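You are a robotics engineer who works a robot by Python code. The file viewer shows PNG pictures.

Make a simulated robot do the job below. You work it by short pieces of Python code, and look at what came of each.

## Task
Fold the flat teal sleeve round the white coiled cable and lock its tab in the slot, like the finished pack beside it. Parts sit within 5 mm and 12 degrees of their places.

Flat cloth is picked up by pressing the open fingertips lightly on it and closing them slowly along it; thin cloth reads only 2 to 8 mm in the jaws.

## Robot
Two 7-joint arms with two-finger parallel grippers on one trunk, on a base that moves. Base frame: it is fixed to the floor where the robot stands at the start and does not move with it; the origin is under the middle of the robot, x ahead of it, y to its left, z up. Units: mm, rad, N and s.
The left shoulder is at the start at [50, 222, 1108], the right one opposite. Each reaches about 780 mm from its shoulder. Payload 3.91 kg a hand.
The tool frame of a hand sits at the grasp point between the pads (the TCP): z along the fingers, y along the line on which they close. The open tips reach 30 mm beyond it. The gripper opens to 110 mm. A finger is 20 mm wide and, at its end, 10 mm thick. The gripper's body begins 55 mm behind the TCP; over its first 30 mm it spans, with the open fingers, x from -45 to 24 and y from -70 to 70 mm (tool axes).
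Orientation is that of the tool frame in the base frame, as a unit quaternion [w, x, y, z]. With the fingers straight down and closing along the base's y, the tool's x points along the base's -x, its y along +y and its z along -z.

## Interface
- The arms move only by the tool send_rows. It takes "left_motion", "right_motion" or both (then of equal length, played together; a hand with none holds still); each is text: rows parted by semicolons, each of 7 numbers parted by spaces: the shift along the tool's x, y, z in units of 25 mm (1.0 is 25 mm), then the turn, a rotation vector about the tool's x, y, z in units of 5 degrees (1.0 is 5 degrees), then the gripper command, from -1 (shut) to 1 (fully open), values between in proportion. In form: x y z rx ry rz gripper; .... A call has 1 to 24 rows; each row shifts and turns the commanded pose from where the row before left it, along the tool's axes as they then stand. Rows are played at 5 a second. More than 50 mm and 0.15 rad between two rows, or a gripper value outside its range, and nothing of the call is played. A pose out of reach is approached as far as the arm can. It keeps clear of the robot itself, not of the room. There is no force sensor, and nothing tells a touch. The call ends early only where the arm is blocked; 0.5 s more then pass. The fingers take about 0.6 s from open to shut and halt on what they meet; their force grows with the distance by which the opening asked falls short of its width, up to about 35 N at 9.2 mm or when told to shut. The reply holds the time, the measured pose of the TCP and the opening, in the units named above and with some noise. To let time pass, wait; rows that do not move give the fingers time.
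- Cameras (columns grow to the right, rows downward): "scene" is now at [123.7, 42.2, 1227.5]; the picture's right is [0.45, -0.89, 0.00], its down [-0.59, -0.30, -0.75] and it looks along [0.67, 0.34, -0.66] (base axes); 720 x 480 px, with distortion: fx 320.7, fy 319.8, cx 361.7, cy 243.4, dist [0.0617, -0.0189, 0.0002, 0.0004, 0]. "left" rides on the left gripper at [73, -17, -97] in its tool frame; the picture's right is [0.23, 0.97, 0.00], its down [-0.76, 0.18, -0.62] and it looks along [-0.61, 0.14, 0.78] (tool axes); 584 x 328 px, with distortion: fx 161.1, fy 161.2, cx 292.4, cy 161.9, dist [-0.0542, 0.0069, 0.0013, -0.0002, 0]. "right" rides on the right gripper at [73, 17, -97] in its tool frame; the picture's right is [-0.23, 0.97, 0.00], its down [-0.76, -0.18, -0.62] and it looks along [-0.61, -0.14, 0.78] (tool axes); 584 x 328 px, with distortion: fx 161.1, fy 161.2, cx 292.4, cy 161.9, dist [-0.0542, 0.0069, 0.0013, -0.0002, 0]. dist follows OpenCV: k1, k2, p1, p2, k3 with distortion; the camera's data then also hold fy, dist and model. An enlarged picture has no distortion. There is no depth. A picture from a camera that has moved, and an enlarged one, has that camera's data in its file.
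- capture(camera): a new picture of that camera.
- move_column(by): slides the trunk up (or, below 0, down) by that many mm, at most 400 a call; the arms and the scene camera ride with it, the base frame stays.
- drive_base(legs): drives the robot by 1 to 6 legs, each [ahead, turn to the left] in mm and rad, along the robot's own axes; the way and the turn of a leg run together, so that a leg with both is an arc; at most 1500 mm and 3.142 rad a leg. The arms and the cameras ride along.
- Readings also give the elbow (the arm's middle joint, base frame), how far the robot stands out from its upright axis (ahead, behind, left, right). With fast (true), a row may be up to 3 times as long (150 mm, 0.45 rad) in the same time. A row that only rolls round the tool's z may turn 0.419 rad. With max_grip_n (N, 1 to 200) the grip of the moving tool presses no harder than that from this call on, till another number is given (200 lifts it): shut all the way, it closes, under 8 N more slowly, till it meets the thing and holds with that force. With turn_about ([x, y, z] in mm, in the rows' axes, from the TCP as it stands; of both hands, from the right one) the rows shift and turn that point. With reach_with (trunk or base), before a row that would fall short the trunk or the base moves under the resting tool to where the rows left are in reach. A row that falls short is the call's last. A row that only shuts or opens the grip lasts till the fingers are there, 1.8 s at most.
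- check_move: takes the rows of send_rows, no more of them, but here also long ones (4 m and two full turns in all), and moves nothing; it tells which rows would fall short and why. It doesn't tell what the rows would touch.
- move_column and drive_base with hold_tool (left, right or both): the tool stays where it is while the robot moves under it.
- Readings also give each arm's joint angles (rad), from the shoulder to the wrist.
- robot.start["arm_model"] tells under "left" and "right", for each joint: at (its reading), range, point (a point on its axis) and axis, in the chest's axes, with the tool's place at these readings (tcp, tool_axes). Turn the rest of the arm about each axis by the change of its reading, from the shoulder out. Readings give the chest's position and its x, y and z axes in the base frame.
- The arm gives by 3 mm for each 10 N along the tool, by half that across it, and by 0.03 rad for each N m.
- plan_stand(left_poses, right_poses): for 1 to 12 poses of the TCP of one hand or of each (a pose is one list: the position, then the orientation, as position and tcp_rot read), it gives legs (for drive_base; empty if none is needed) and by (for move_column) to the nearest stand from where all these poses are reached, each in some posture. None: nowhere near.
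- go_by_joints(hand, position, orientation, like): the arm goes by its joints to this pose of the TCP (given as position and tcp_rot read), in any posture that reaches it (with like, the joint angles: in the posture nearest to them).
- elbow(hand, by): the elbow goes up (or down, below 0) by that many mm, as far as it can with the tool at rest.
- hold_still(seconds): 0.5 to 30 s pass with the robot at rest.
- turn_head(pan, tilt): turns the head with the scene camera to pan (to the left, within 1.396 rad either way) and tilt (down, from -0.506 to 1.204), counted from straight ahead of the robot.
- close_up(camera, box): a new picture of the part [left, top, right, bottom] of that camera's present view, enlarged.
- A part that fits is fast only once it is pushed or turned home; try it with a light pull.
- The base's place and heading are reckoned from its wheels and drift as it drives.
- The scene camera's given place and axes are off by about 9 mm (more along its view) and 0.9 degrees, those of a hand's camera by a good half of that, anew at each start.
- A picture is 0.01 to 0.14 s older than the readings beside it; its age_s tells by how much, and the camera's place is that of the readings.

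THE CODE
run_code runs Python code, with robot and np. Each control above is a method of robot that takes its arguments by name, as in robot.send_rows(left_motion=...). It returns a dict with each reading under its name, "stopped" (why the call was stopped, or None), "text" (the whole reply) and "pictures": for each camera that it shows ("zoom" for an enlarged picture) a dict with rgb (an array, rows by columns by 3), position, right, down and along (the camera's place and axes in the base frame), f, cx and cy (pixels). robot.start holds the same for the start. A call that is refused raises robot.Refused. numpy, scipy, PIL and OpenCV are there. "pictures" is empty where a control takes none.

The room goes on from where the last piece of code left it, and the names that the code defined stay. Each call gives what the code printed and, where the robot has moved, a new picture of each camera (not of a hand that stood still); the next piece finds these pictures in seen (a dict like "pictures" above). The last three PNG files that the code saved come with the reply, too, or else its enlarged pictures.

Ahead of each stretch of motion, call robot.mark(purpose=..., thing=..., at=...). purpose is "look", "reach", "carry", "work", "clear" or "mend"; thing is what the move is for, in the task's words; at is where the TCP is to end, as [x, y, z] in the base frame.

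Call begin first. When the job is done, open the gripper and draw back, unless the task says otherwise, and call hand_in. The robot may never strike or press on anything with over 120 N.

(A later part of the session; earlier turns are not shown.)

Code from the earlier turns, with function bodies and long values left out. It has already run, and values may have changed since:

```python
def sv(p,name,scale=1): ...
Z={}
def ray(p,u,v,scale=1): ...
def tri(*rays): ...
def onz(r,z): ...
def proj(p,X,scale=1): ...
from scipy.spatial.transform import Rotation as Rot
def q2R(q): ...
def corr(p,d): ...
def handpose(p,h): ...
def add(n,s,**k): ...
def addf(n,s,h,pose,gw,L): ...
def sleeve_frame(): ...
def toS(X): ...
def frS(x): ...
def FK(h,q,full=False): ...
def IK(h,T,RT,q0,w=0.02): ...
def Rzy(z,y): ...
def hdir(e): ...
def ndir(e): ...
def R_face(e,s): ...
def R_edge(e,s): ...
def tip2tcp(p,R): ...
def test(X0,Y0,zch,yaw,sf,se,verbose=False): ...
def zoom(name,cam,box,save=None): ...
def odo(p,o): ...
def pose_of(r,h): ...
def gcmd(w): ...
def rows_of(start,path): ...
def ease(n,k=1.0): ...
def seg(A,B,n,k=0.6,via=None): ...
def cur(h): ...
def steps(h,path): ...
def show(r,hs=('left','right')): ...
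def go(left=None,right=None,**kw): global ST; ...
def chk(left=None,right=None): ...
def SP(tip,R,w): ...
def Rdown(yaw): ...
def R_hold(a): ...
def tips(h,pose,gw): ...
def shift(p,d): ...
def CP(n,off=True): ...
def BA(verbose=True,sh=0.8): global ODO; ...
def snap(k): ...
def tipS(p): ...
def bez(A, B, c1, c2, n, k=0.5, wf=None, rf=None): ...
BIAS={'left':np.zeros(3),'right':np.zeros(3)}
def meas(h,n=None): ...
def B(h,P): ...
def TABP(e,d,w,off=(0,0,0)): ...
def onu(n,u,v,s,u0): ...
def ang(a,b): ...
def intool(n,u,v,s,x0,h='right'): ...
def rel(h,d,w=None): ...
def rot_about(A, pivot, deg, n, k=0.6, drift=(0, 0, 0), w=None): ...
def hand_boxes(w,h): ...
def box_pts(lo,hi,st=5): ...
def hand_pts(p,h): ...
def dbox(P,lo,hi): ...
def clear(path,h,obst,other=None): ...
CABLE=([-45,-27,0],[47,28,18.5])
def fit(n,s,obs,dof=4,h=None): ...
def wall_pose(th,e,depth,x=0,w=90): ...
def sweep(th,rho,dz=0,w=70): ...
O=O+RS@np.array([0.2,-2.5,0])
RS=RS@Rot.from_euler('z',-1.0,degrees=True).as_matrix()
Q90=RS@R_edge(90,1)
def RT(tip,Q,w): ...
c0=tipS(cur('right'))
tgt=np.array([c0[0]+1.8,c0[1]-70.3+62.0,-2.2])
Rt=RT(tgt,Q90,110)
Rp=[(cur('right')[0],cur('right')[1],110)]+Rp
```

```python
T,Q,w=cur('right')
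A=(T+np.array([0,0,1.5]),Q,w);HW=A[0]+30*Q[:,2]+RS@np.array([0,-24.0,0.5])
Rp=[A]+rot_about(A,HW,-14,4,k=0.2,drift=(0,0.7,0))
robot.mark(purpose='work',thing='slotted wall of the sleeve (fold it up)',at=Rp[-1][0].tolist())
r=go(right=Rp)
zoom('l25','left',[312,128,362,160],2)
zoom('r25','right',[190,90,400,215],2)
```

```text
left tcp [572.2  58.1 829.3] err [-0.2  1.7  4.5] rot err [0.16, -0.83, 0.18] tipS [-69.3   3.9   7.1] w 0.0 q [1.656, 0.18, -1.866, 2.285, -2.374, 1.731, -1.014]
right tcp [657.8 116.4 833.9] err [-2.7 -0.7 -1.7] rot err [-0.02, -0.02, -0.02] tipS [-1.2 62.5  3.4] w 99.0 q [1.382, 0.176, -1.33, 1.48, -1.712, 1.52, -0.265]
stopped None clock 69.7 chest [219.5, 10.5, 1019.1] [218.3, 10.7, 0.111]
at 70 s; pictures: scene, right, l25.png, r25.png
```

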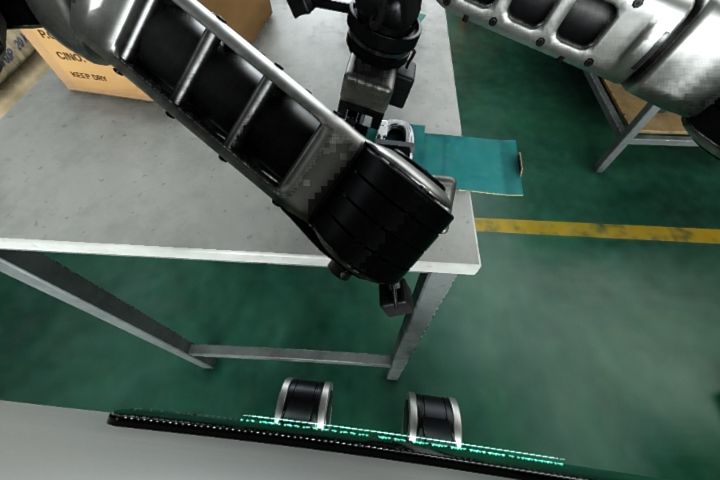

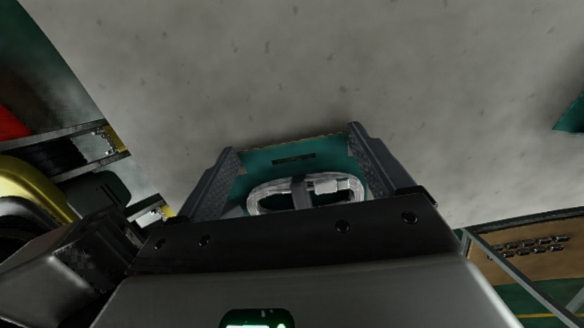

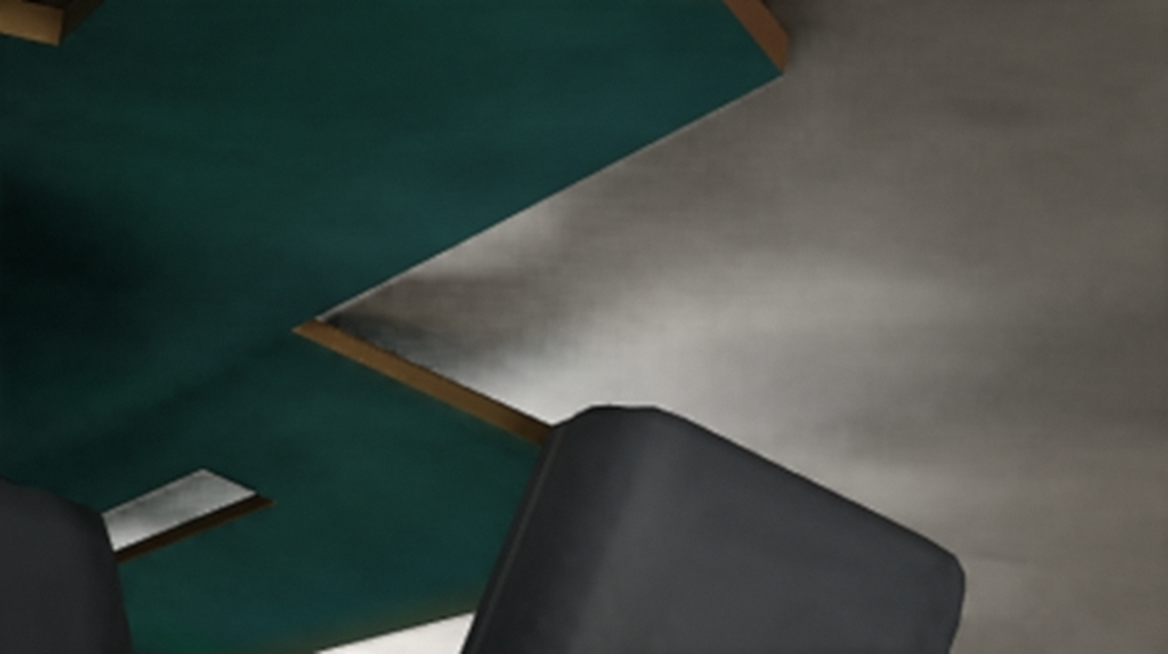

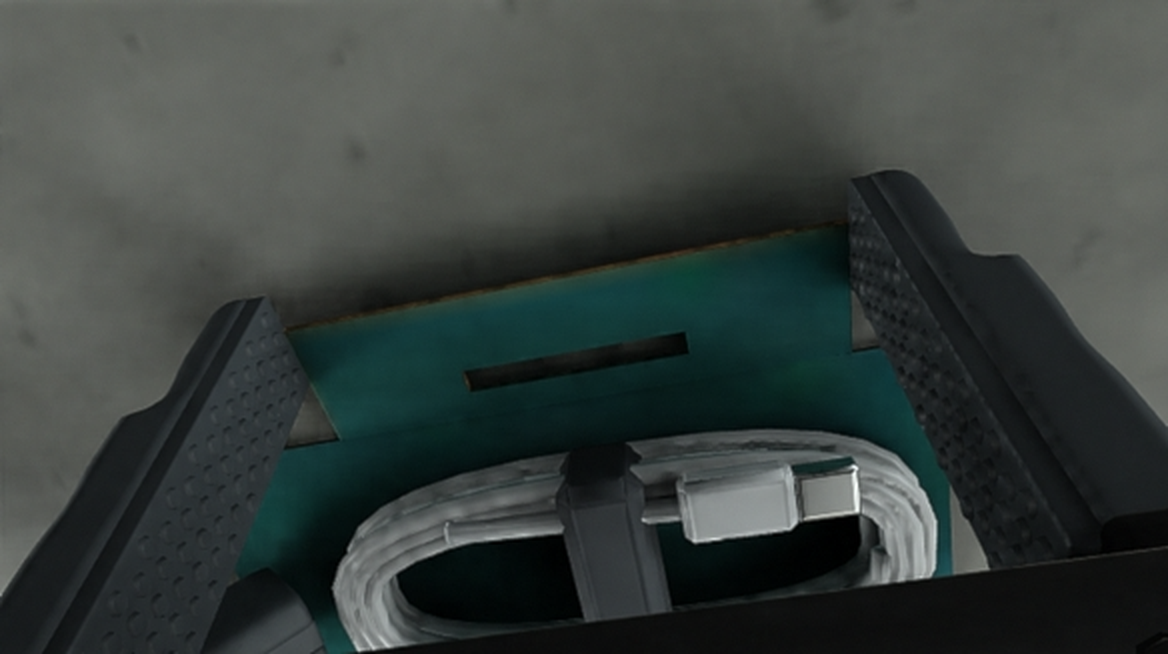

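```python
HW=HW+RS@np.array([0,0.7,0])
Rp=rot_about(cur('right'),HW,-29,6,k=0.4,drift=(0,0.2,-0.3))
print(steps('right',Rp))
robot.mark(purpose='work',thing='slotted wall of the sleeve (fold it up)',at=Rp[-1][0].tolist())
r=go(right=Rp)
zoom('l26','left',[305,128,365,168],2)
zoom('r26','right',[190,90,400,215],2)
```

```text
(np.float64(3.8), 0.101)
left tcp [572.3  58.2 829.3] err [-0.1  1.8  4.5] rot err [0.16, -0.83, 0.18] tipS [-69.2   3.9   7.1] w 0.0 q [1.656, 0.18, -1.866, 2.285, -2.374, 1.731, -1.014]
right tcp [659.8  99.  838.4] err [-2.   0.4 -0.4] rot err [0.26, 0.02, 0.0] tipS [-0.4 58.3 15.2] w 79.8 q [1.124, 0.454, -1.136, 1.705, -1.639, 1.141, -0.445]
stopped None clock 71.5 chest [219.4, 10.7, 1019.1] [218.4, 10.7, 0.111]
at 72 s; pictures: scene, right, l26.png, r26.png
```

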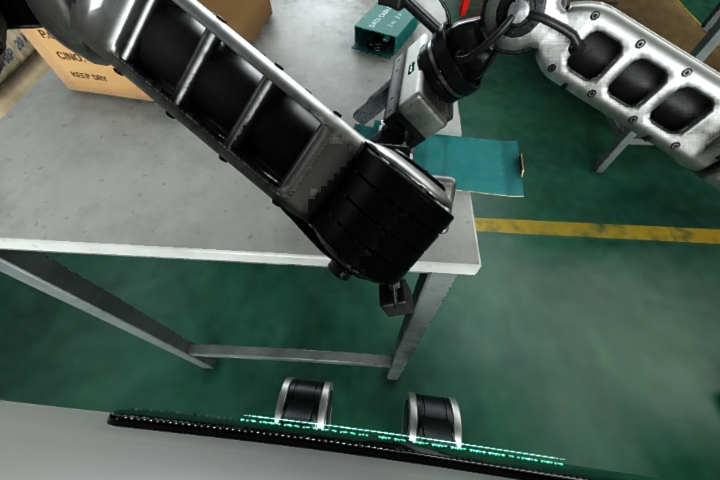

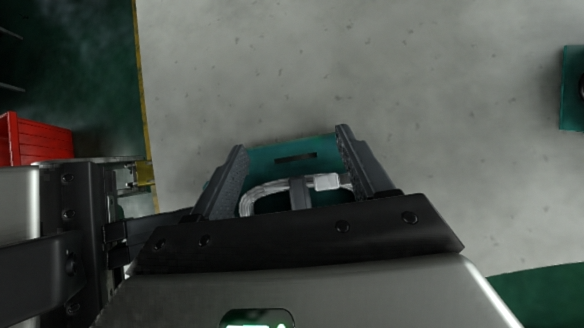

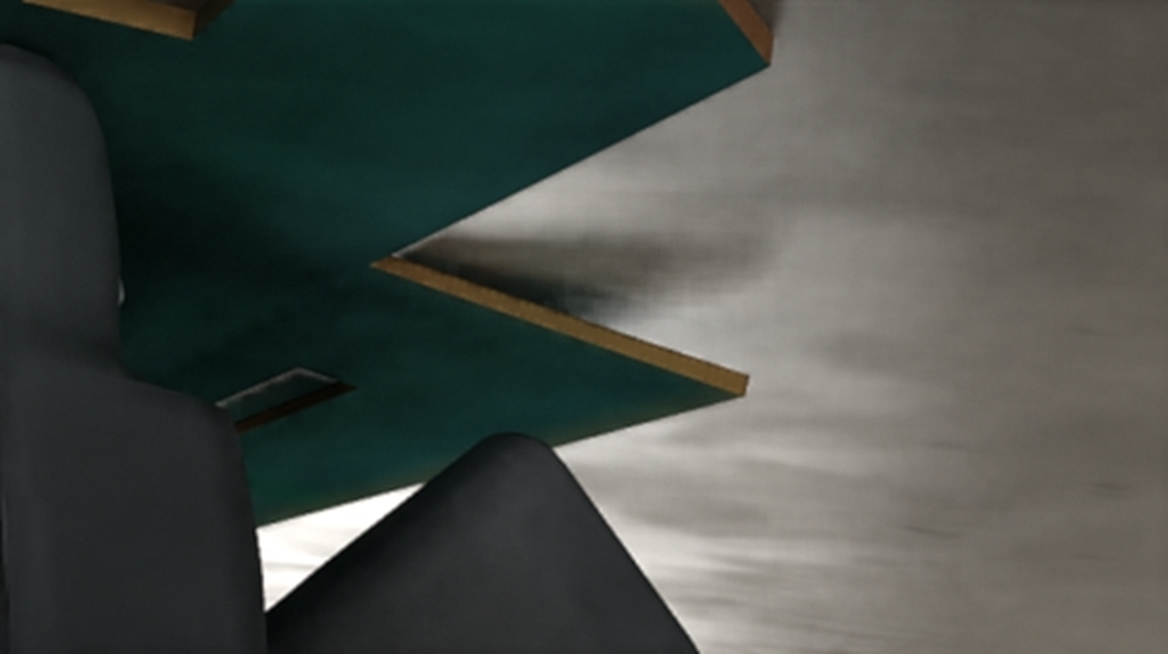

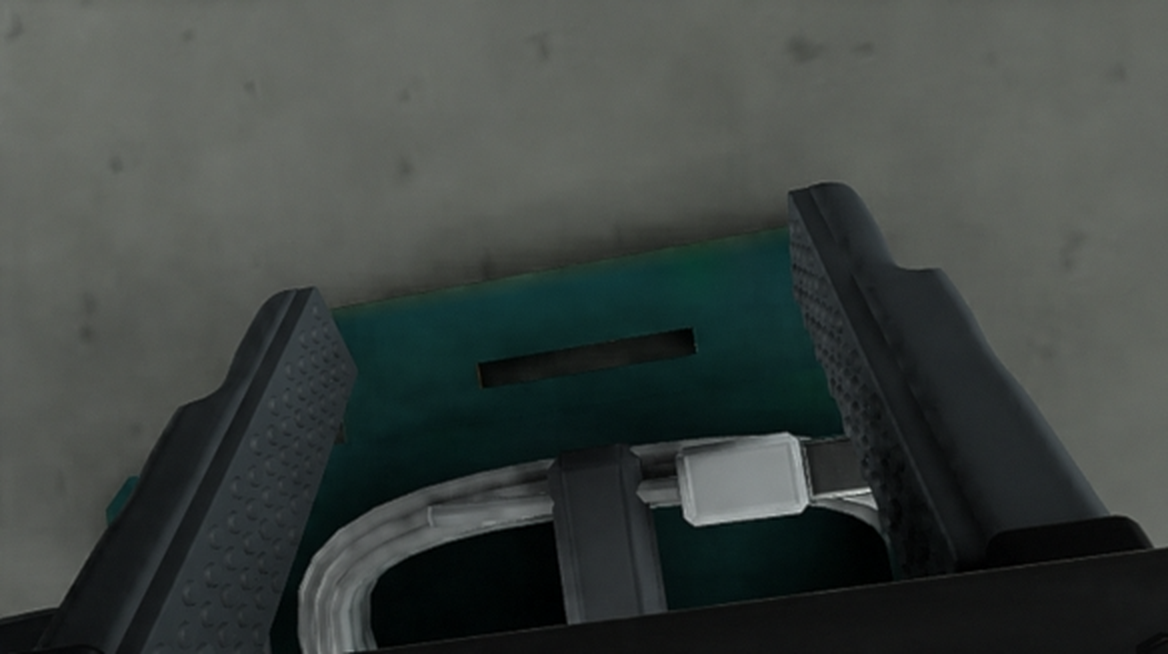

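```python
o,R=fit('l26',2,[('Wnr',(371,265)),('E1',(770,66)),('Hfl',(192,40))])
def inS(n,uv,s,u0,o,R):
    oo,d=ray(CP(n,False),*uv,s);oo=(oo-o)@R;d=d@R;return oo+d*(u0-oo[0])/d[0]
a=onu('l26',371,265,2,-49.6);b=onu('l26',745,396,2,-49.6);print(a,b,180-ang(a,b)[0])
a=onu('l24',292,329,2,-49.6);b=onu('l24',556,391,2,-49.6);print(a,b,180-ang(a,b)[0])
a=onu('l25',292,329,2,-49.6);b=onu('l25',541,445,2,-49.6);print(a,b,180-ang(a,b)[0])
def wpt(u,r,th,side=1): t=np.radians(th);return [u,38.2+r*np.cos(t)-side*0.75*np.sin(t),-0.75+r*np.sin(t)+side*0.75*np.cos(t)]
fit('r26',2,[(wpt(-20.8,11,8),(478,364)),(wpt(21.2,11,8),(693,327)),(wpt(-20.8,6,8),(481,389)),(wpt(21.2,6,8),(696,353)),('Wnr',(346,441))])
fit('r24',2,[('Wnr',(340,436)),('Wfr',(851,350)),('Lno',(464,370)),('Lfo',(685,331)),('Lni',(469,389)),('Lfi',(688,350))])
fit('r25',2,[('Wnr',(340,440)),('Wfr',(852,353)),(wpt(-20.8,11,13),(465,371)),(wpt(21.2,11,13),(686,332)),(wpt(-20.8,6,13),(469,392)),(wpt(21.2,6,13),(689,353))])
```

```text
l26 sleeve offset [ 0.6 -1.6 -1.7] [-1.27] rms 1.5
   tip in sleeve [-68.2   3.2   6.8] cmd [-69.5   2.    2.2] axes [[-0.696, -0.028, -0.717], [-0.042, 0.999, 0.001], [0.717, 0.031, -0.697]]
[-49.6  37.4  -1.5] [-49.6  63.4   1.7] 7.199999999999989
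[-49.6  38.   -1.8] [-49.6  52.4  -1.5] 1.0999999999999943
[-49.6  38.   -1.7] [-49.6  52.    1.5] 12.900000000000006
r26 sleeve offset [ 0.8 -0.2  1.1] [-0.64] rms 0.7
   tip in sleeve [-1.4 58.  14.7] cmd [ 1.6 57.7 15.5] axes [[-0.007, 0.729, 0.684], [1.0, 0.009, 0.001], [-0.005, 0.684, -0.729]]
r24 sleeve offset [-1.   1.3 -0.9] [-0.15] rms 1.4
   tip in sleeve [ 0.1 61.7 -1.6] cmd [ 1.6 57.7 15.5] axes [[-0.001, 1.0, 0.003], [1.0, 0.001, 0.001], [0.001, 0.003, -1.0]]
r25 sleeve offset [-1.  -0.5  1.2] [-0.06] rms 1.2
   tip in sleeve [-0.1 61.5  3.3] cmd [ 1.6 57.7 15.5] axes [[-0.0, 0.971, 0.241], [1.0, 0.0, -0.0], [-0.0, 0.241, -0.971]]
at 72 s; pictures: none, as the robot has not moved
```

```python
O=O+RS@np.array([0.5,-0.8,0]);RS=RS@Rot.from_euler('z',-0.6,degrees=True).as_matrix()
Q90=RS@R_edge(90,1)
tgt=np.array([1.8,67.0,-0.7]);Rt=RT(tgt,Q90,110)
Rp=bez(cur('right'),Rt,[1.8,63,17],[1.8,67,11],8,k=0.5,wf=lambda s:1.0,rf=lambda s:s/0.92)
print(steps('right',Rp));print([np.round(tipS(p)[1:]).tolist() for p in Rp])
robot.mark(purpose='mend',thing='slotted wall of the sleeve (grip it deeper)',at=Rt[0].tolist())
r=go(right=Rp,max_grip_n=200)
r=go(right=[(Rt[0],Q90,88)])
zoom('l27','left',[312,128,362,160],2)
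zoom('r27','right',[190,90,400,215],2)
```

```text
(np.float64(5.4), 0.129)
[[60.0, 16.0], [61.0, 16.0], [63.0, 14.0], [64.0, 12.0], [66.0, 9.0], [67.0, 6.0], [67.0, 2.0], [67.0, -1.0]]
left tcp [572.3  58.1 829.3] err [-0.1  1.7  4.5] rot err [0.16, -0.83, 0.18] tipS [-69.7   3.9   7.1] w 0.0 q [1.655, 0.18, -1.866, 2.285, -2.375, 1.731, -1.014]
right tcp [658.3 127.4 830.5] err [-2.9 -0.2 -0.1] rot err [0.25, -0.07, 0.07] tipS [-1.  67.1 -0.8] w 110.0 q [1.466, 0.003, -1.429, 1.288, -1.71, 1.672, -0.253]
stopped None clock 73.6 chest [219.3, 10.6, 1019.1] [218.3, 10.7, 0.111]
left tcp [572.2  58.1 829.3] err [-0.2  1.7  4.5] rot err [0.06, -0.84, 0.13] tipS [-69.8   3.9   7.1] w 0.0 q [1.655, 0.18, -1.866, 2.285, -2.375, 1.731, -1.014]
right tcp [658.4 127.5 830.4] err [-2.8 -0.1 -0.2] rot err [0.16, 0.01, 0.07] tipS [-1.  67.2 -0.9] w 98.2 q [1.468, 0.002, -1.429, 1.285, -1.709, 1.674, -0.255]
stopped None clock 74.1 chest [219.3, 10.6, 1019.1] [218.3, 10.7, 0.111]
at 74 s; pictures: scene, right, l27.png, r27.png
```

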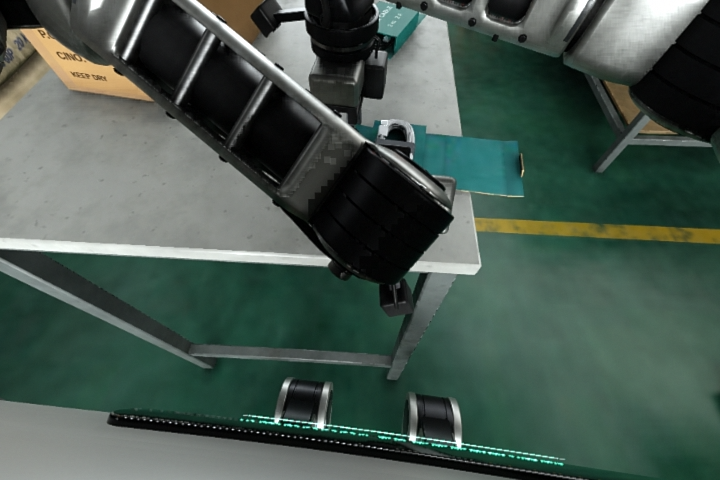

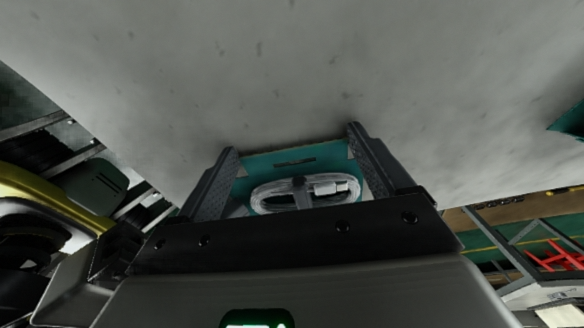

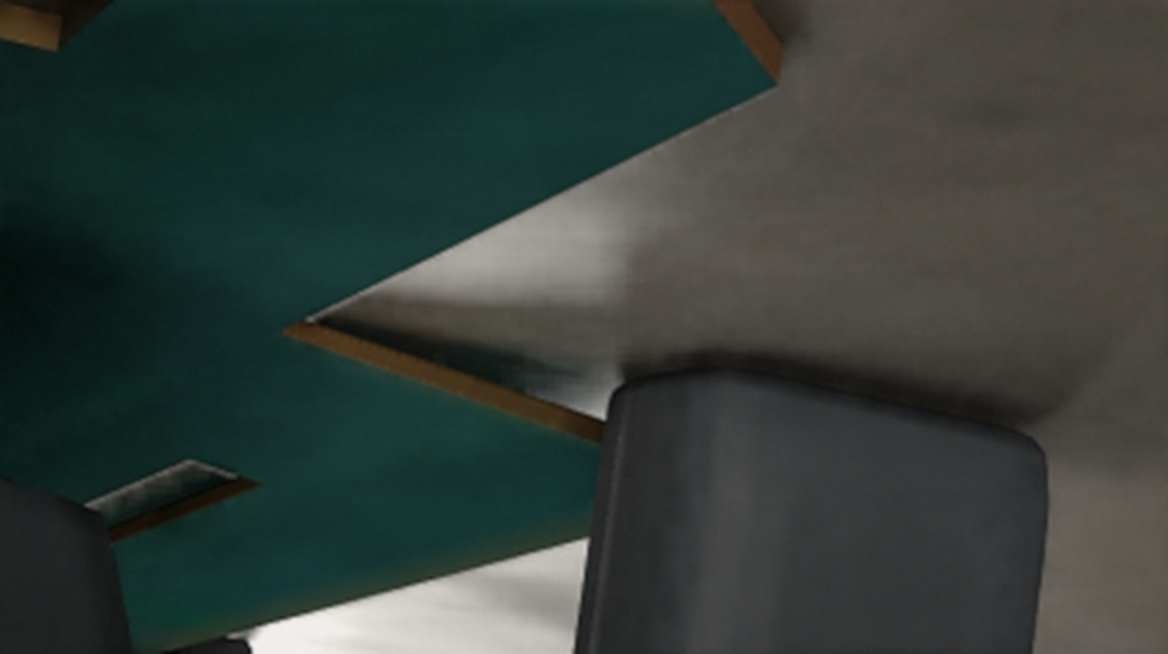

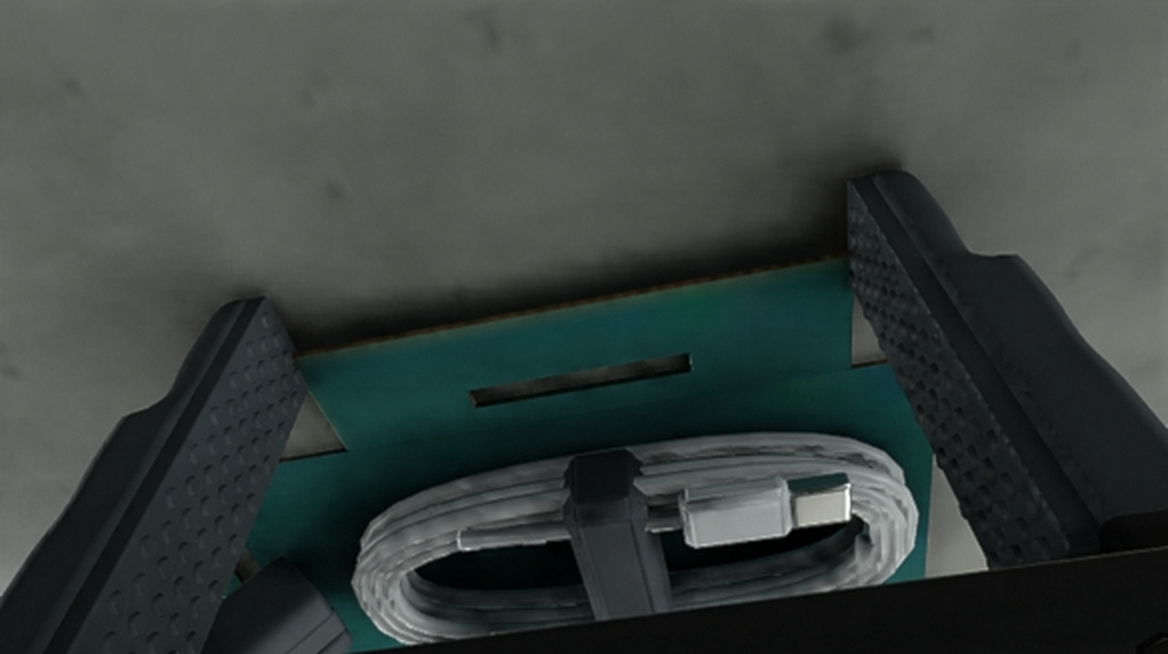

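```python
def intool_y(n,u,v,s,y0,h='right'):
    R,t=handpose(Z[n],h);o,d=ray(CP(n,False),u,v,s);o=(o-t)@R;d=d@R
    return o+d*(y0-o[1])/d[1]
print(intool_y('r27',346,450,2,-49.7),intool_y('r27',852,368,2,49.7))
o,R=fit('r27',2,[(wpt(-20.8,11,7.2),(470,391)),(wpt(21.2,11,7.2),(690,354)),(wpt(-20.8,6,7.2),(476,408)),(wpt(21.2,6,7.2),(692,371)),('Wnr',(346,450)),('Wfr',(852,368))])
print(onu('l27',282,332,2,-49.6),onu('l27',614,391,2,-50.3))
hp=handpose(Z['r27'],'right');hg=(o+R@np.array([0,38.2,-0.75])-hp[1])@hp[0];print('hinge in tool',hg)
A=cur('right');HW=A[0]+A[1]@np.array([hg[0],0,hg[2]])
Rp=rot_about(A,HW,-45,9,k=0.4,drift=(0,0.4,0))
print(steps('right',Rp))
robot.mark(purpose='work',thing='slotted wall of the sleeve (fold it up)',at=Rp[-1][0].tolist())
r=go(right=Rp)
zoom('l28','left',[300,128,370,172],2)
zoom('r28','right',[190,90,400,215],2)
```

```text
[-26.5 -49.7  27.6] [-26.6  49.7  26.8]
r27 sleeve offset [0.4 1.7 0.6] [-0.25] rms 1.0
   tip in sleeve [-0.2 65.4 -2. ] cmd [ 1.8 67.  -0.7] axes [[-0.006, 1.0, 0.004], [1.0, 0.006, 0.0], [0.0, 0.004, -1.0]]
[-49.6  38.1  -1.7] [-50.3  55.9  -2.2]
hinge in tool [-27.2   0.1  28.7]
(np.float64(4.2), 0.107)
left tcp [572.1  58.1 829.3] err [-0.3  1.7  4.5] rot err [0.16, -0.83, 0.18] tipS [-69.9   3.9   7.1] w 0.0 q [1.656, 0.18, -1.864, 2.285, -2.372, 1.731, -1.016]
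right tcp [661.6  98.2 841.7] err [-1.3 -1.6  0.2] rot err [-0.06, -0.23, 0.36] tipS [ 0.3 58.8 19.1] w 98.2 q [1.108, 0.457, -1.114, 1.709, -1.635, 1.129, -0.456]
stopped None clock 76.2 chest [218.9, 11.6, 1019.9] [218.3, 10.7, 0.111]
at 76 s; pictures: scene, right, l28.png, r28.png
```

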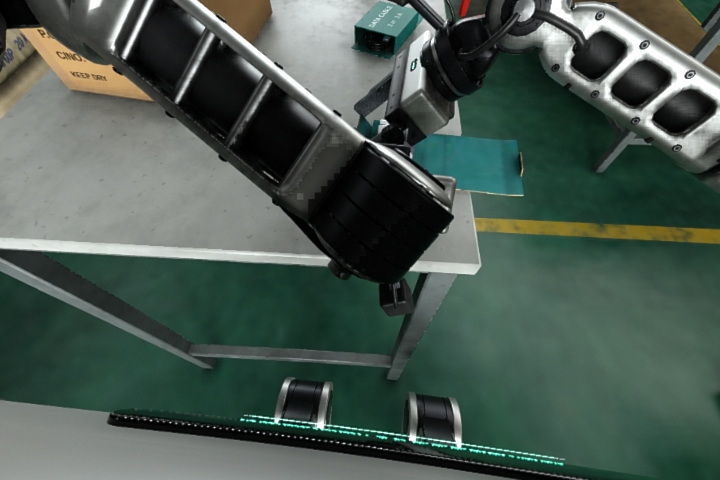

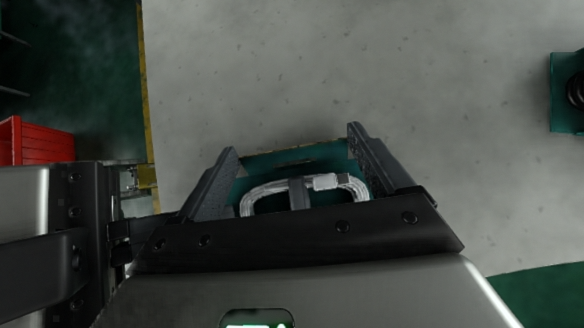

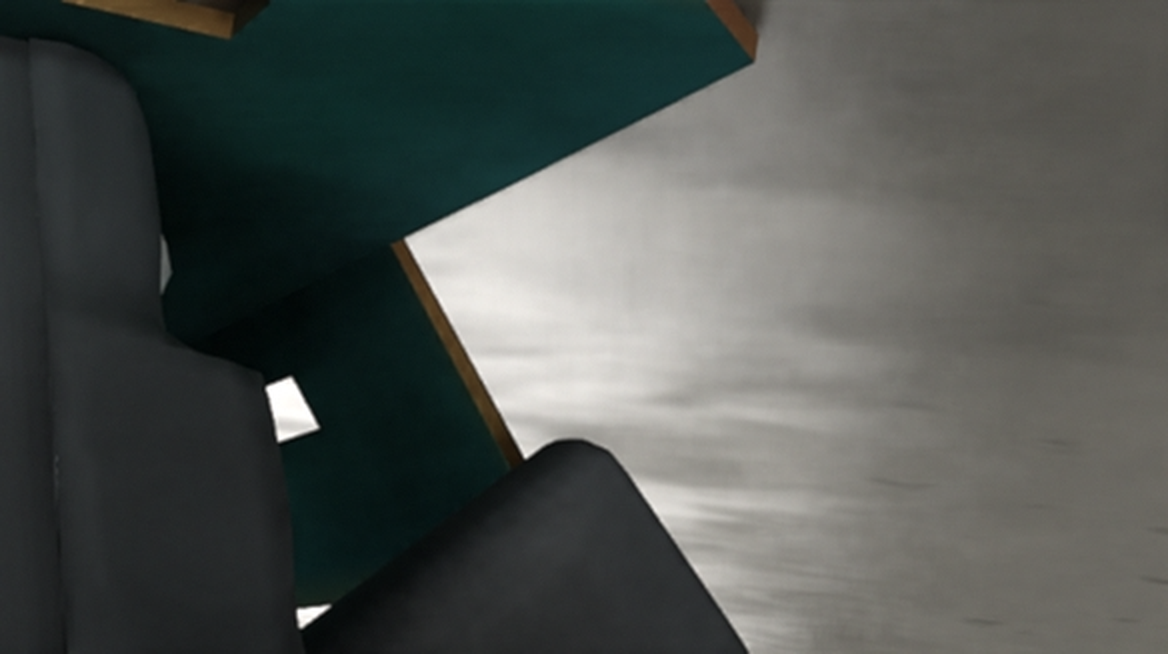

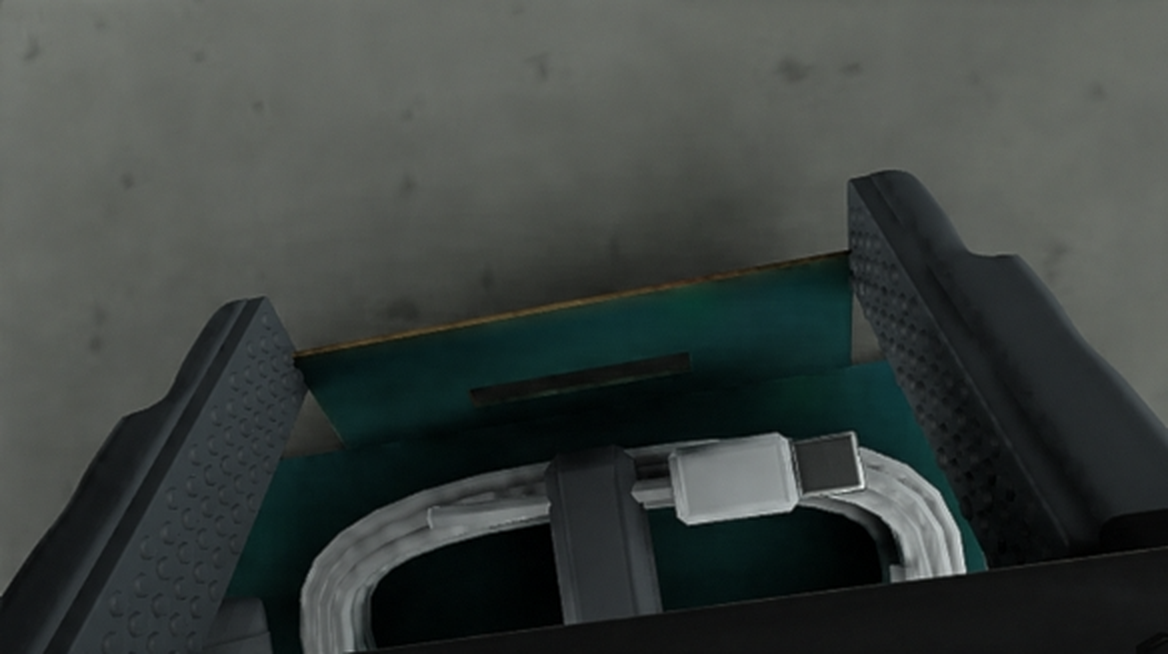

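```python
A=cur('right');HW=HW+RS@np.array([0,0.4,0])
WT=np.array([hg[0]+26.3,0,hg[2]-3.3])      # the wall's free edge in the hand
def wall_pose(th,e,rho=26.5,w=88):
    t=np.radians(th);wt=HW+RS@np.array([0,rho*np.cos(t),rho*np.sin(t)])
    Q=RS@R_edge(e,1);return (wt-Q@WT,Q,w)
print(wall_pose(52.2,45)[0],A[0])
Rp=[A]+[wall_pose(52.2+(123-52.2)*s,45-7*min(1,2*s),26.5-1.0*min(1,2*s)) for s in ease(12,0.5)]
print(steps('right',Rp));clear([(a,b,99) for a,b,c in Rp],'right',dict(cable=CABLE,base=([-103,-164,-3],[66,38,0])))
robot.mark(purpose='work',thing='slotted wall of the sleeve (fold it over)',at=Rp[-1][0].tolist())
r=go(right=Rp,max_grip_n=12)
zoom('l29','left',[270,115,370,180],2)
zoom('r29','right',[190,70,400,215],2)
```

```text
[662.9  99.8 841.5] [662.9  99.8 841.5]
(np.float64(3.8), 0.026)
   cable [14, 13, 12, 11, 10, 8, 6, 4, 3, 3, 3, 3, 3]
   base [19, 19, 18, 18, 17, 17, 16, 16, 16, 15, 14, 13, 12]
   hand [23, 22, 22, 21, 20, 19, 17, 16, 15, 15, 14, 12, 11]
left tcp [572.1  58.2 829.3] err [-0.3  1.8  4.5] rot err [0.06, -0.84, 0.13] tipS [-69.9   4.    7.1] w 0.0 q [1.656, 0.18, -1.864, 2.285, -2.374, 1.731, -1.016]
right tcp [664.8  67.1 841.8] err [-0.1 -0.5  2.1] rot err [1.11, -0.4, -0.1] tipS [ 1.8 30.4 22.4] w 99.0 q [0.995, 0.579, -1.025, 1.768, -1.532, 1.038, -0.597]
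stopped None clock 79.2 chest [218.9, 11.9, 1019.9] [218.4, 10.7, 0.111]
at 79 s; pictures: scene, right, l29.png, r29.png
```

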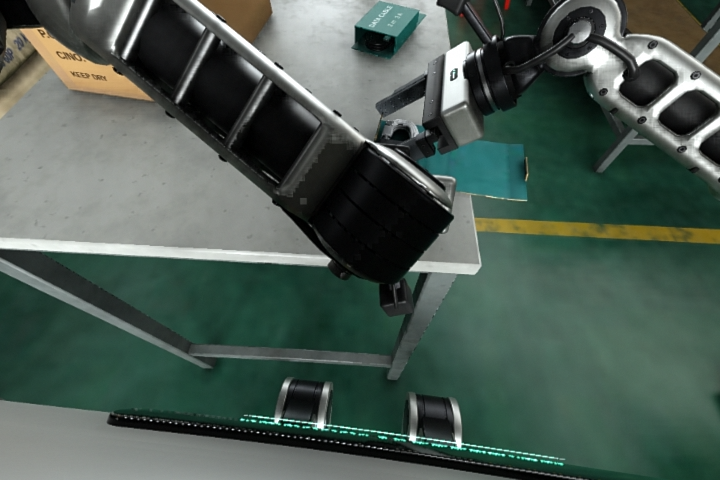

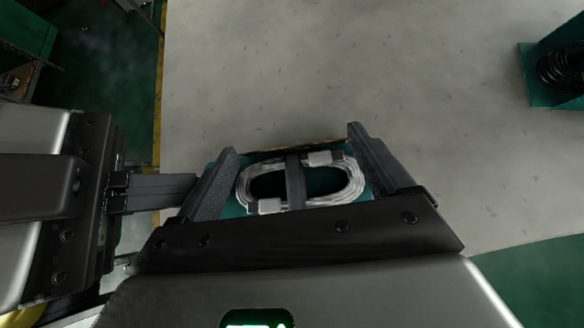

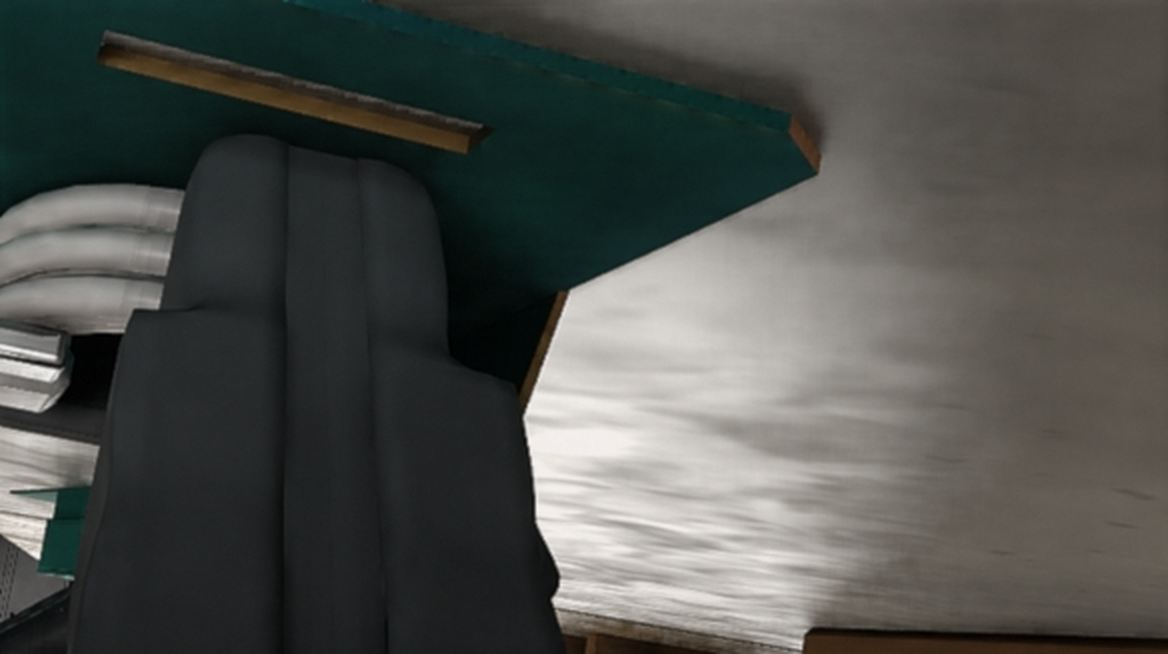

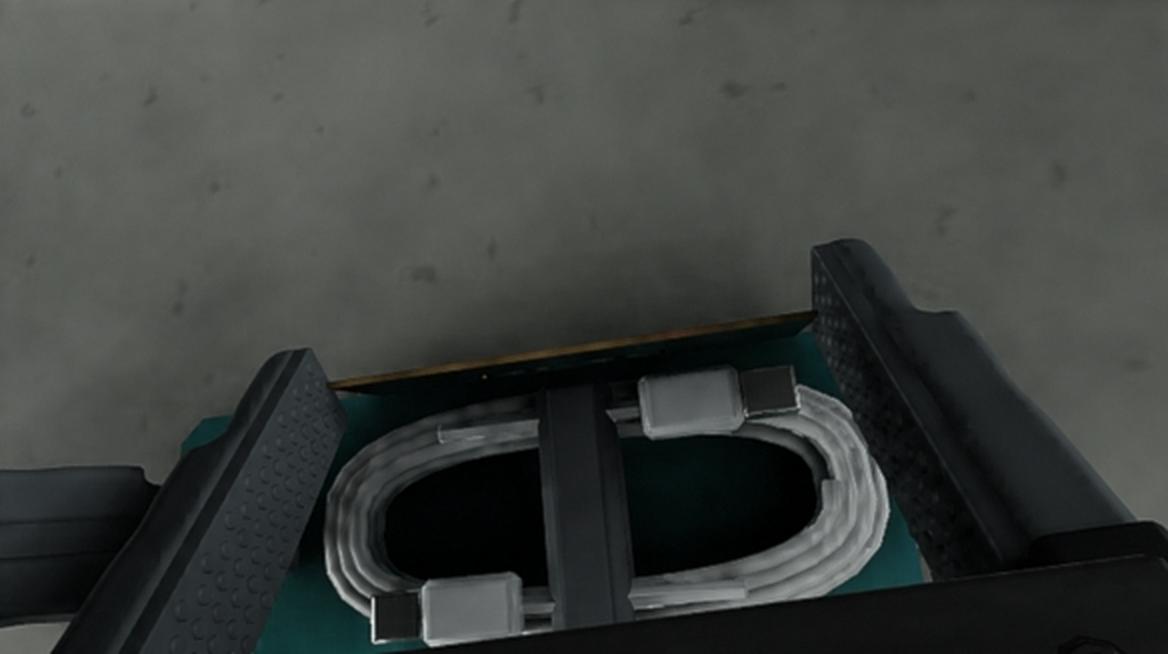

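```python
zoom('s29','scene',[365,105,545,215],1.5)
zoom('l29b','left',[60,60,260,175],2)
o,R=fit('l29',2,[('E1',(817,175)),('E2',(788,132)),('Hfl',(467,154)),('Hfr',(97,65)),([-49.7,38.2,0],(563,290))])
a=inS('l29',(563,291),2,-49.7,o,R);b=inS('l29',(523,408),2,-49.7,o,R);print(a,b,180-ang(a,b)[0])
print(intool_y('r29',328,385,2,-49.7),intool_y('r29',815,315,2,49.7),WT)
```

```text
l29 sleeve offset [ 0.8 -5.5 -2. ] [-2.69] rms 2.1
   tip in sleeve [-69.3   5.4   7.1] cmd [-70.    2.1   2.2] axes [[-0.695, -0.053, -0.717], [-0.077, 0.997, 0.001], [0.715, 0.056, -0.697]]
[-49.7  37.9  -0.1] [-49.7  35.5  12.9] 100.4
[  1.5 -49.7  27.6] [-1.8 49.7 24.7] [-0.9  0.  25.4]
at 79 s; pictures: s29.png, l29b.png
```

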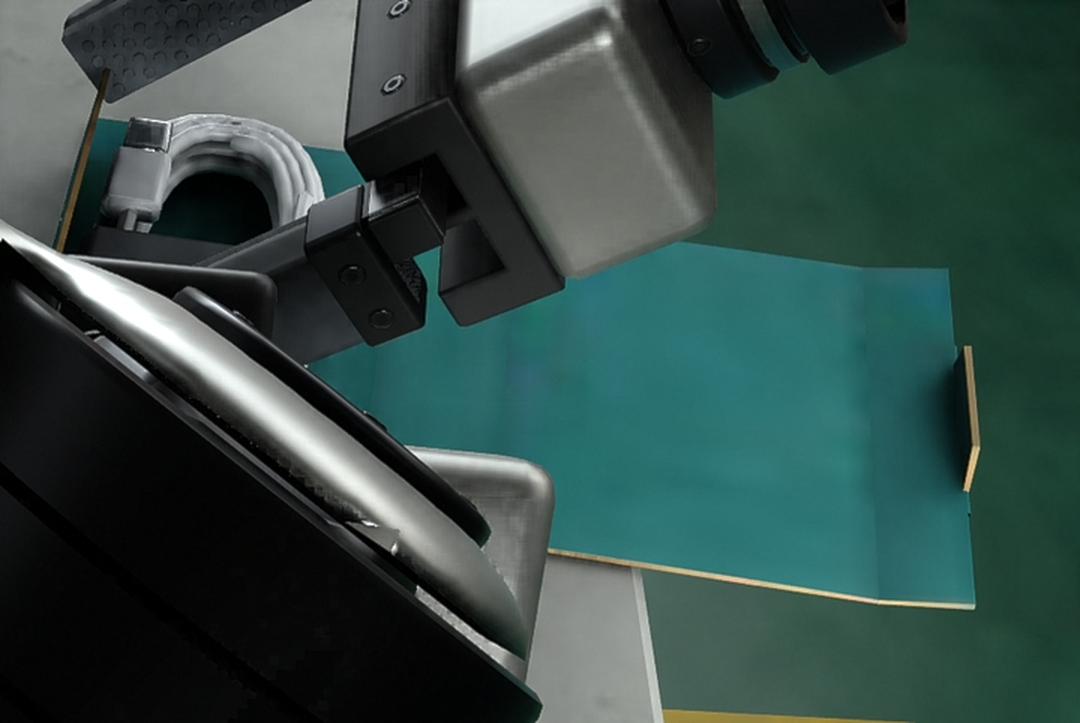

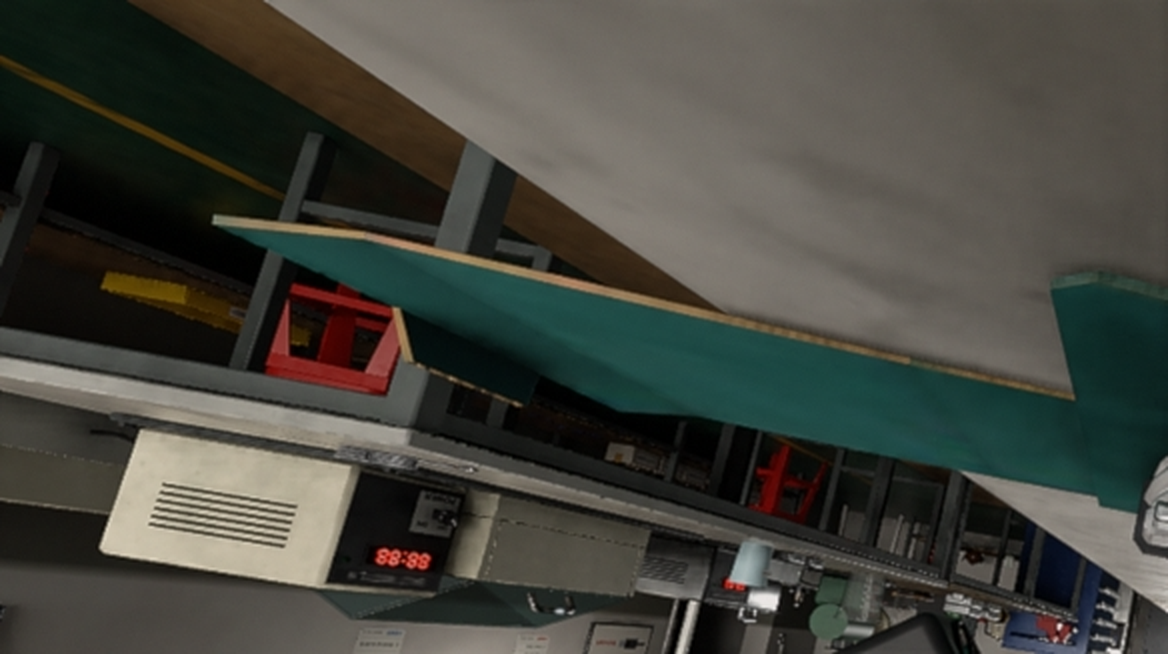

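```python
O=O+RS@np.array([0.8,-5.5,0]);RS=RS@Rot.from_euler('z',-2.8,degrees=True).as_matrix()
A=cur('right');print(tipS(A))
Q90=RS@R_edge(90,1)
A1=(A[0]+np.array([0,0,2.5]),A[1],106)
Rt=RT([1.5,66,33],RS@R_edge(80,1),106)
Rp=[A1,A1]+bez(A1,Rt,tipS(A1)+[0,4,14],[1.5,55,38],7,k=0.5)
print(steps('right',Rp));clear(Rp,'right',dict(cable=CABLE))
robot.mark(purpose='reach',thing='slotted wall of the sleeve (its outer face)',at=Rt[0].tolist())
r=go(right=Rp,max_grip_n=200)
zoom('l30','left',[280,120,380,185],2)
zoom('r30','right',[190,70,400,215],2)
```

```text
[-0.8 36.  19.9]
(np.float64(10.3), 0.134)
   cable [6, 6, 7, 10, 15, 20, 25, 29, 32]
   hand [10, 10, 14, 20, 25, 29, 30, 31, 32]
left tcp [572.3  58.1 829.3] err [-0.1  1.7  4.5] rot err [0.16, -0.83, 0.18] tipS [-70.9   6.    7.1] w 0.0 q [1.656, 0.18, -1.864, 2.285, -2.372, 1.731, -1.016]
right tcp [664.4 115.5 862.9] err [-1.  -0.5 -1. ] rot err [0.07, -0.08, 0.19] tipS [ 0.5 65.6 32. ] w 105.8 q [1.459, 0.133, -1.321, 1.426, -1.679, 1.614, -0.206]
stopped None clock 81.5 chest [219.1, 11.8, 1019.9] [218.4, 10.7, 0.111]
at 81 s; pictures: scene, right, l30.png, r30.png
```

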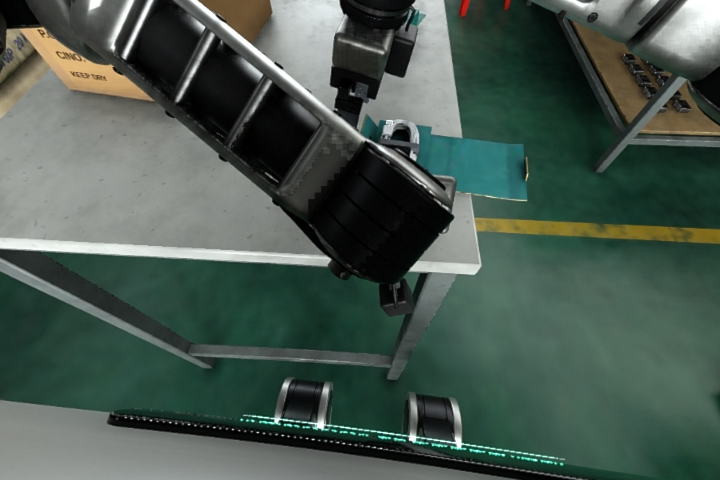

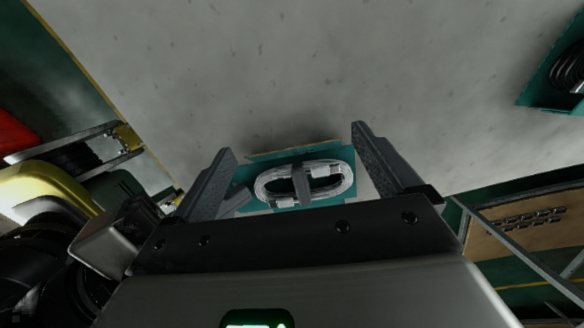

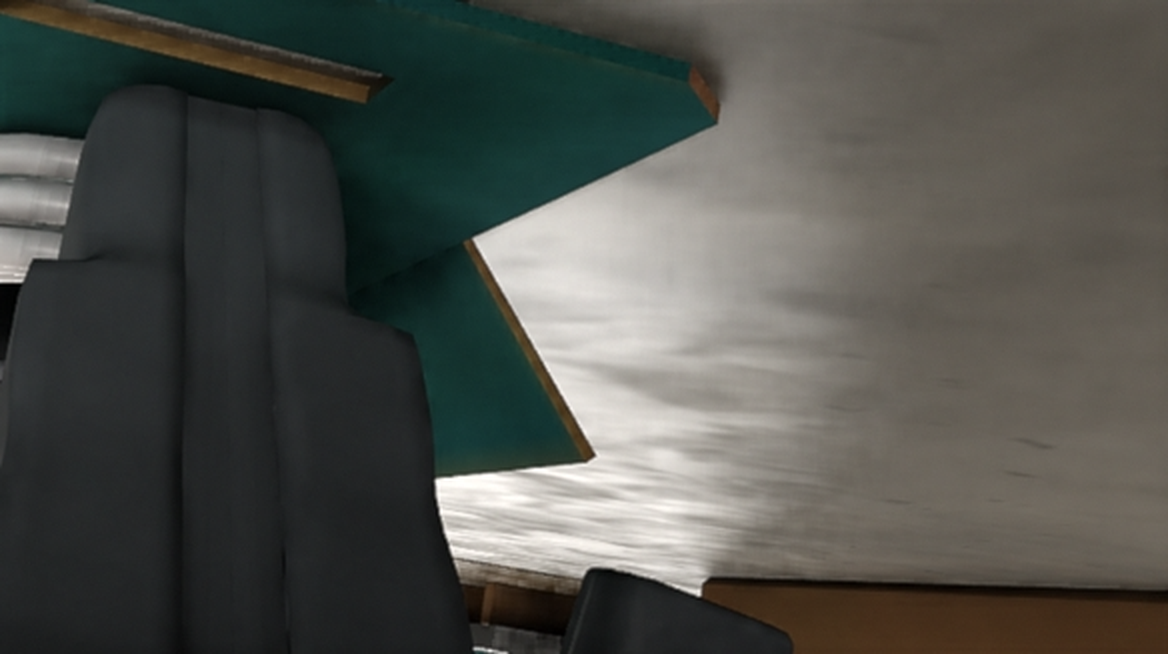

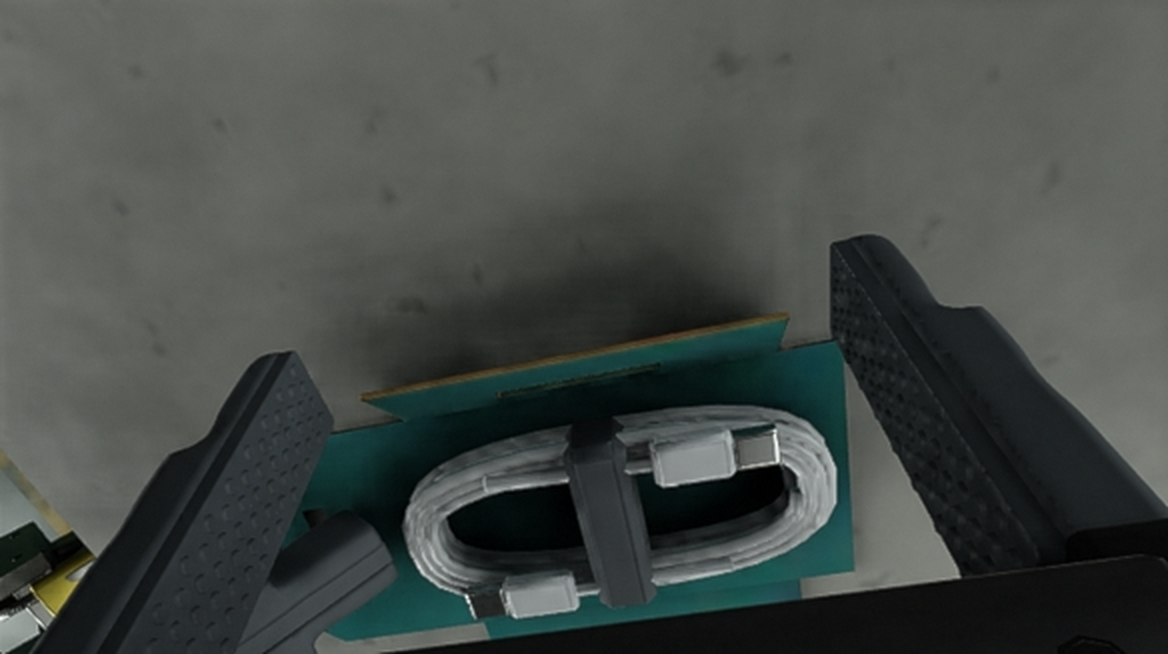

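```python
o,R=fit('r30',2,[('Wnr',(405,421)),('Wfr',(781,351)),('Bfl',(840,341)),('Bfr',(854,570)),('Sf',(800,581))])
for nm,uv,u0 in (('near',(361,399),-49.7),('far',(789,318),49.7)):
    p=inS('r30',uv,2,u0,o,R);print(nm,p,np.degrees(np.arctan2(p[2]+0.75,p[1]-38.2)),np.hypot(p[2]+0.75,p[1]-38.2))
def onzS(n,uv,s,z0,o,R):
    oo,d=ray(CP(n,False),*uv,s);oo=(oo-o)@R;d=d@R;return oo+d*(z0-oo[2])/d[2]
print('plug a',onzS('r30',(777,432),2,17,o,R),onzS('r30',(779,462),2,17,o,R),'plug b',onzS('r30',(470,596),2,17,o,R),onzS('r30',(473,619),2,17,o,R))
o2,R2=fit('l30',2,[('E1',(717,123)),('E2',(688,81)),('Hfl',(367,103)),([-49.7,38.2,0],(467,240))])
a=inS('l30',(468,241),2,-49.7,o2,R2);b=inS('l30',(590,459),2,-49.7,o2,R2);print(a,b,180-ang(a,b)[0],ang(a,b)[1])
```

```text
r30 sleeve offset [-1.3 -0.8  1.2] [0.51] rms 1.8
   tip in sleeve [ 1.7 64.7 31.9] cmd [ 1.5 66.  33. ] axes [[0.007, 0.985, 0.175], [1.0, -0.007, 0.001], [0.002, 0.175, -0.985]]
near [-49.7  55.4  19.7] 50.02105693767075 26.712008088669254
far [49.7 54.9 19.9] 51.069850709642935 26.582585884151317
plug a [45.1 25.2 17. ] [44.8 16.6 17. ] plug b [-43.5 -11.2  17. ] [-45.2 -19.8  17. ]
l30 sleeve offset [ 0.1  0.6 -2.1] [0.45] rms 1.4
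   tip in sleeve [-69.2   5.2   7.2] cmd [-71.1   4.1   2.2] axes [[-0.695, -0.049, -0.717], [-0.071, 0.997, 0.001], [0.715, 0.052, -0.697]]
[-49.7  38.2  -0. ] [-49.7  55.2  19.9] 49.5 26.2
at 81 s; pictures: none, as the robot has not moved
```

```python
O=O+RS@np.array([-0.8,-0.3,0]);RS=RS@Rot.from_euler('z',0.5,degrees=True).as_matrix()
c0=tipS(cur('right'));BIAS['right']=np.array([1.7,64.7,31.9])-c0;print(BIAS)
Q80=RS@R_edge(80,1)
def corner_pose(v,z,w=60): return RT(np.array([0,v+9.85,z+1.74])-BIAS['right'],Q80,w)
def push_wall(th,r=21.5):
    t=np.radians(th);n=np.array([np.sin(t),-np.cos(t)])*0.75;d=np.array([np.cos(t),np.sin(t)]);H=np.array([38.2,-0.75])
    if th<100: p=H+26.5*d+n-(26.5-r)*hdir(80)[1:]
    else: p=H+r*d+n
    return corner_pose(*p)
Rp=[corner_pose(58,29,80),corner_pose(60.5,25,60),corner_pose(61,20),corner_pose(59.5,15.5)]+[push_wall(t) for t in (52,62,73,85,97,108,118,125,130)]
print(steps('right',Rp));print([np.round(tipS(p)[1:]).tolist() for p in Rp]);clear(Rp,'right',dict(cable=CABLE))
robot.mark(purpose='work',thing='slotted wall of the sleeve (fold it over)',at=Rp[-1][0].tolist())
r=go(right=Rp)
zoom('l31','left',[220,110,360,195],2)
zoom('r31','right',[190,70,400,215],2)
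zoom('s31','scene',[360,95,460,175],1.5)
```

```text
{'left': array([0., 0., 0.]), 'right': array([-1.2, -1.6, -1.1])}
(np.float64(5.5), 0.009)
[[69.0, 32.0], [72.0, 28.0], [72.0, 23.0], [71.0, 18.0], [67.0, 18.0], [64.0, 20.0], [59.0, 22.0], [54.0, 23.0], [48.0, 24.0], [44.0, 23.0], [40.0, 21.0], [38.0, 20.0], [36.0, 19.0]]
   cable [34, 35, 35, 32, 29, 25, 21, 16, 11, 6, 3, 0, -1]
   hand [33, 32, 31, 30, 30, 30, 30, 29, 29, 29, 28, 28, 28]
left tcp [572.3  58.2 829.3] err [-0.1  1.8  4.5] rot err [0.06, -0.84, 0.13] tipS [-70.    6.9   7.1] w 0.0 q [1.656, 0.18, -1.864, 2.285, -2.374, 1.731, -1.016]
right tcp [663.8  86.1 849.3] err [-0.6  0.1 -0.6] rot err [0.31, 0.13, 0.03] tipS [ 0.5 36.6 18.4] w 59.9 q [1.424, 0.237, -1.328, 1.531, -1.684, 1.597, -0.216]
stopped None clock 84.5 chest [219.1, 12.0, 1019.9] [218.4, 10.7, 0.111]
at 84 s; pictures: scene, right, l31.png, r31.png, s31.png
```

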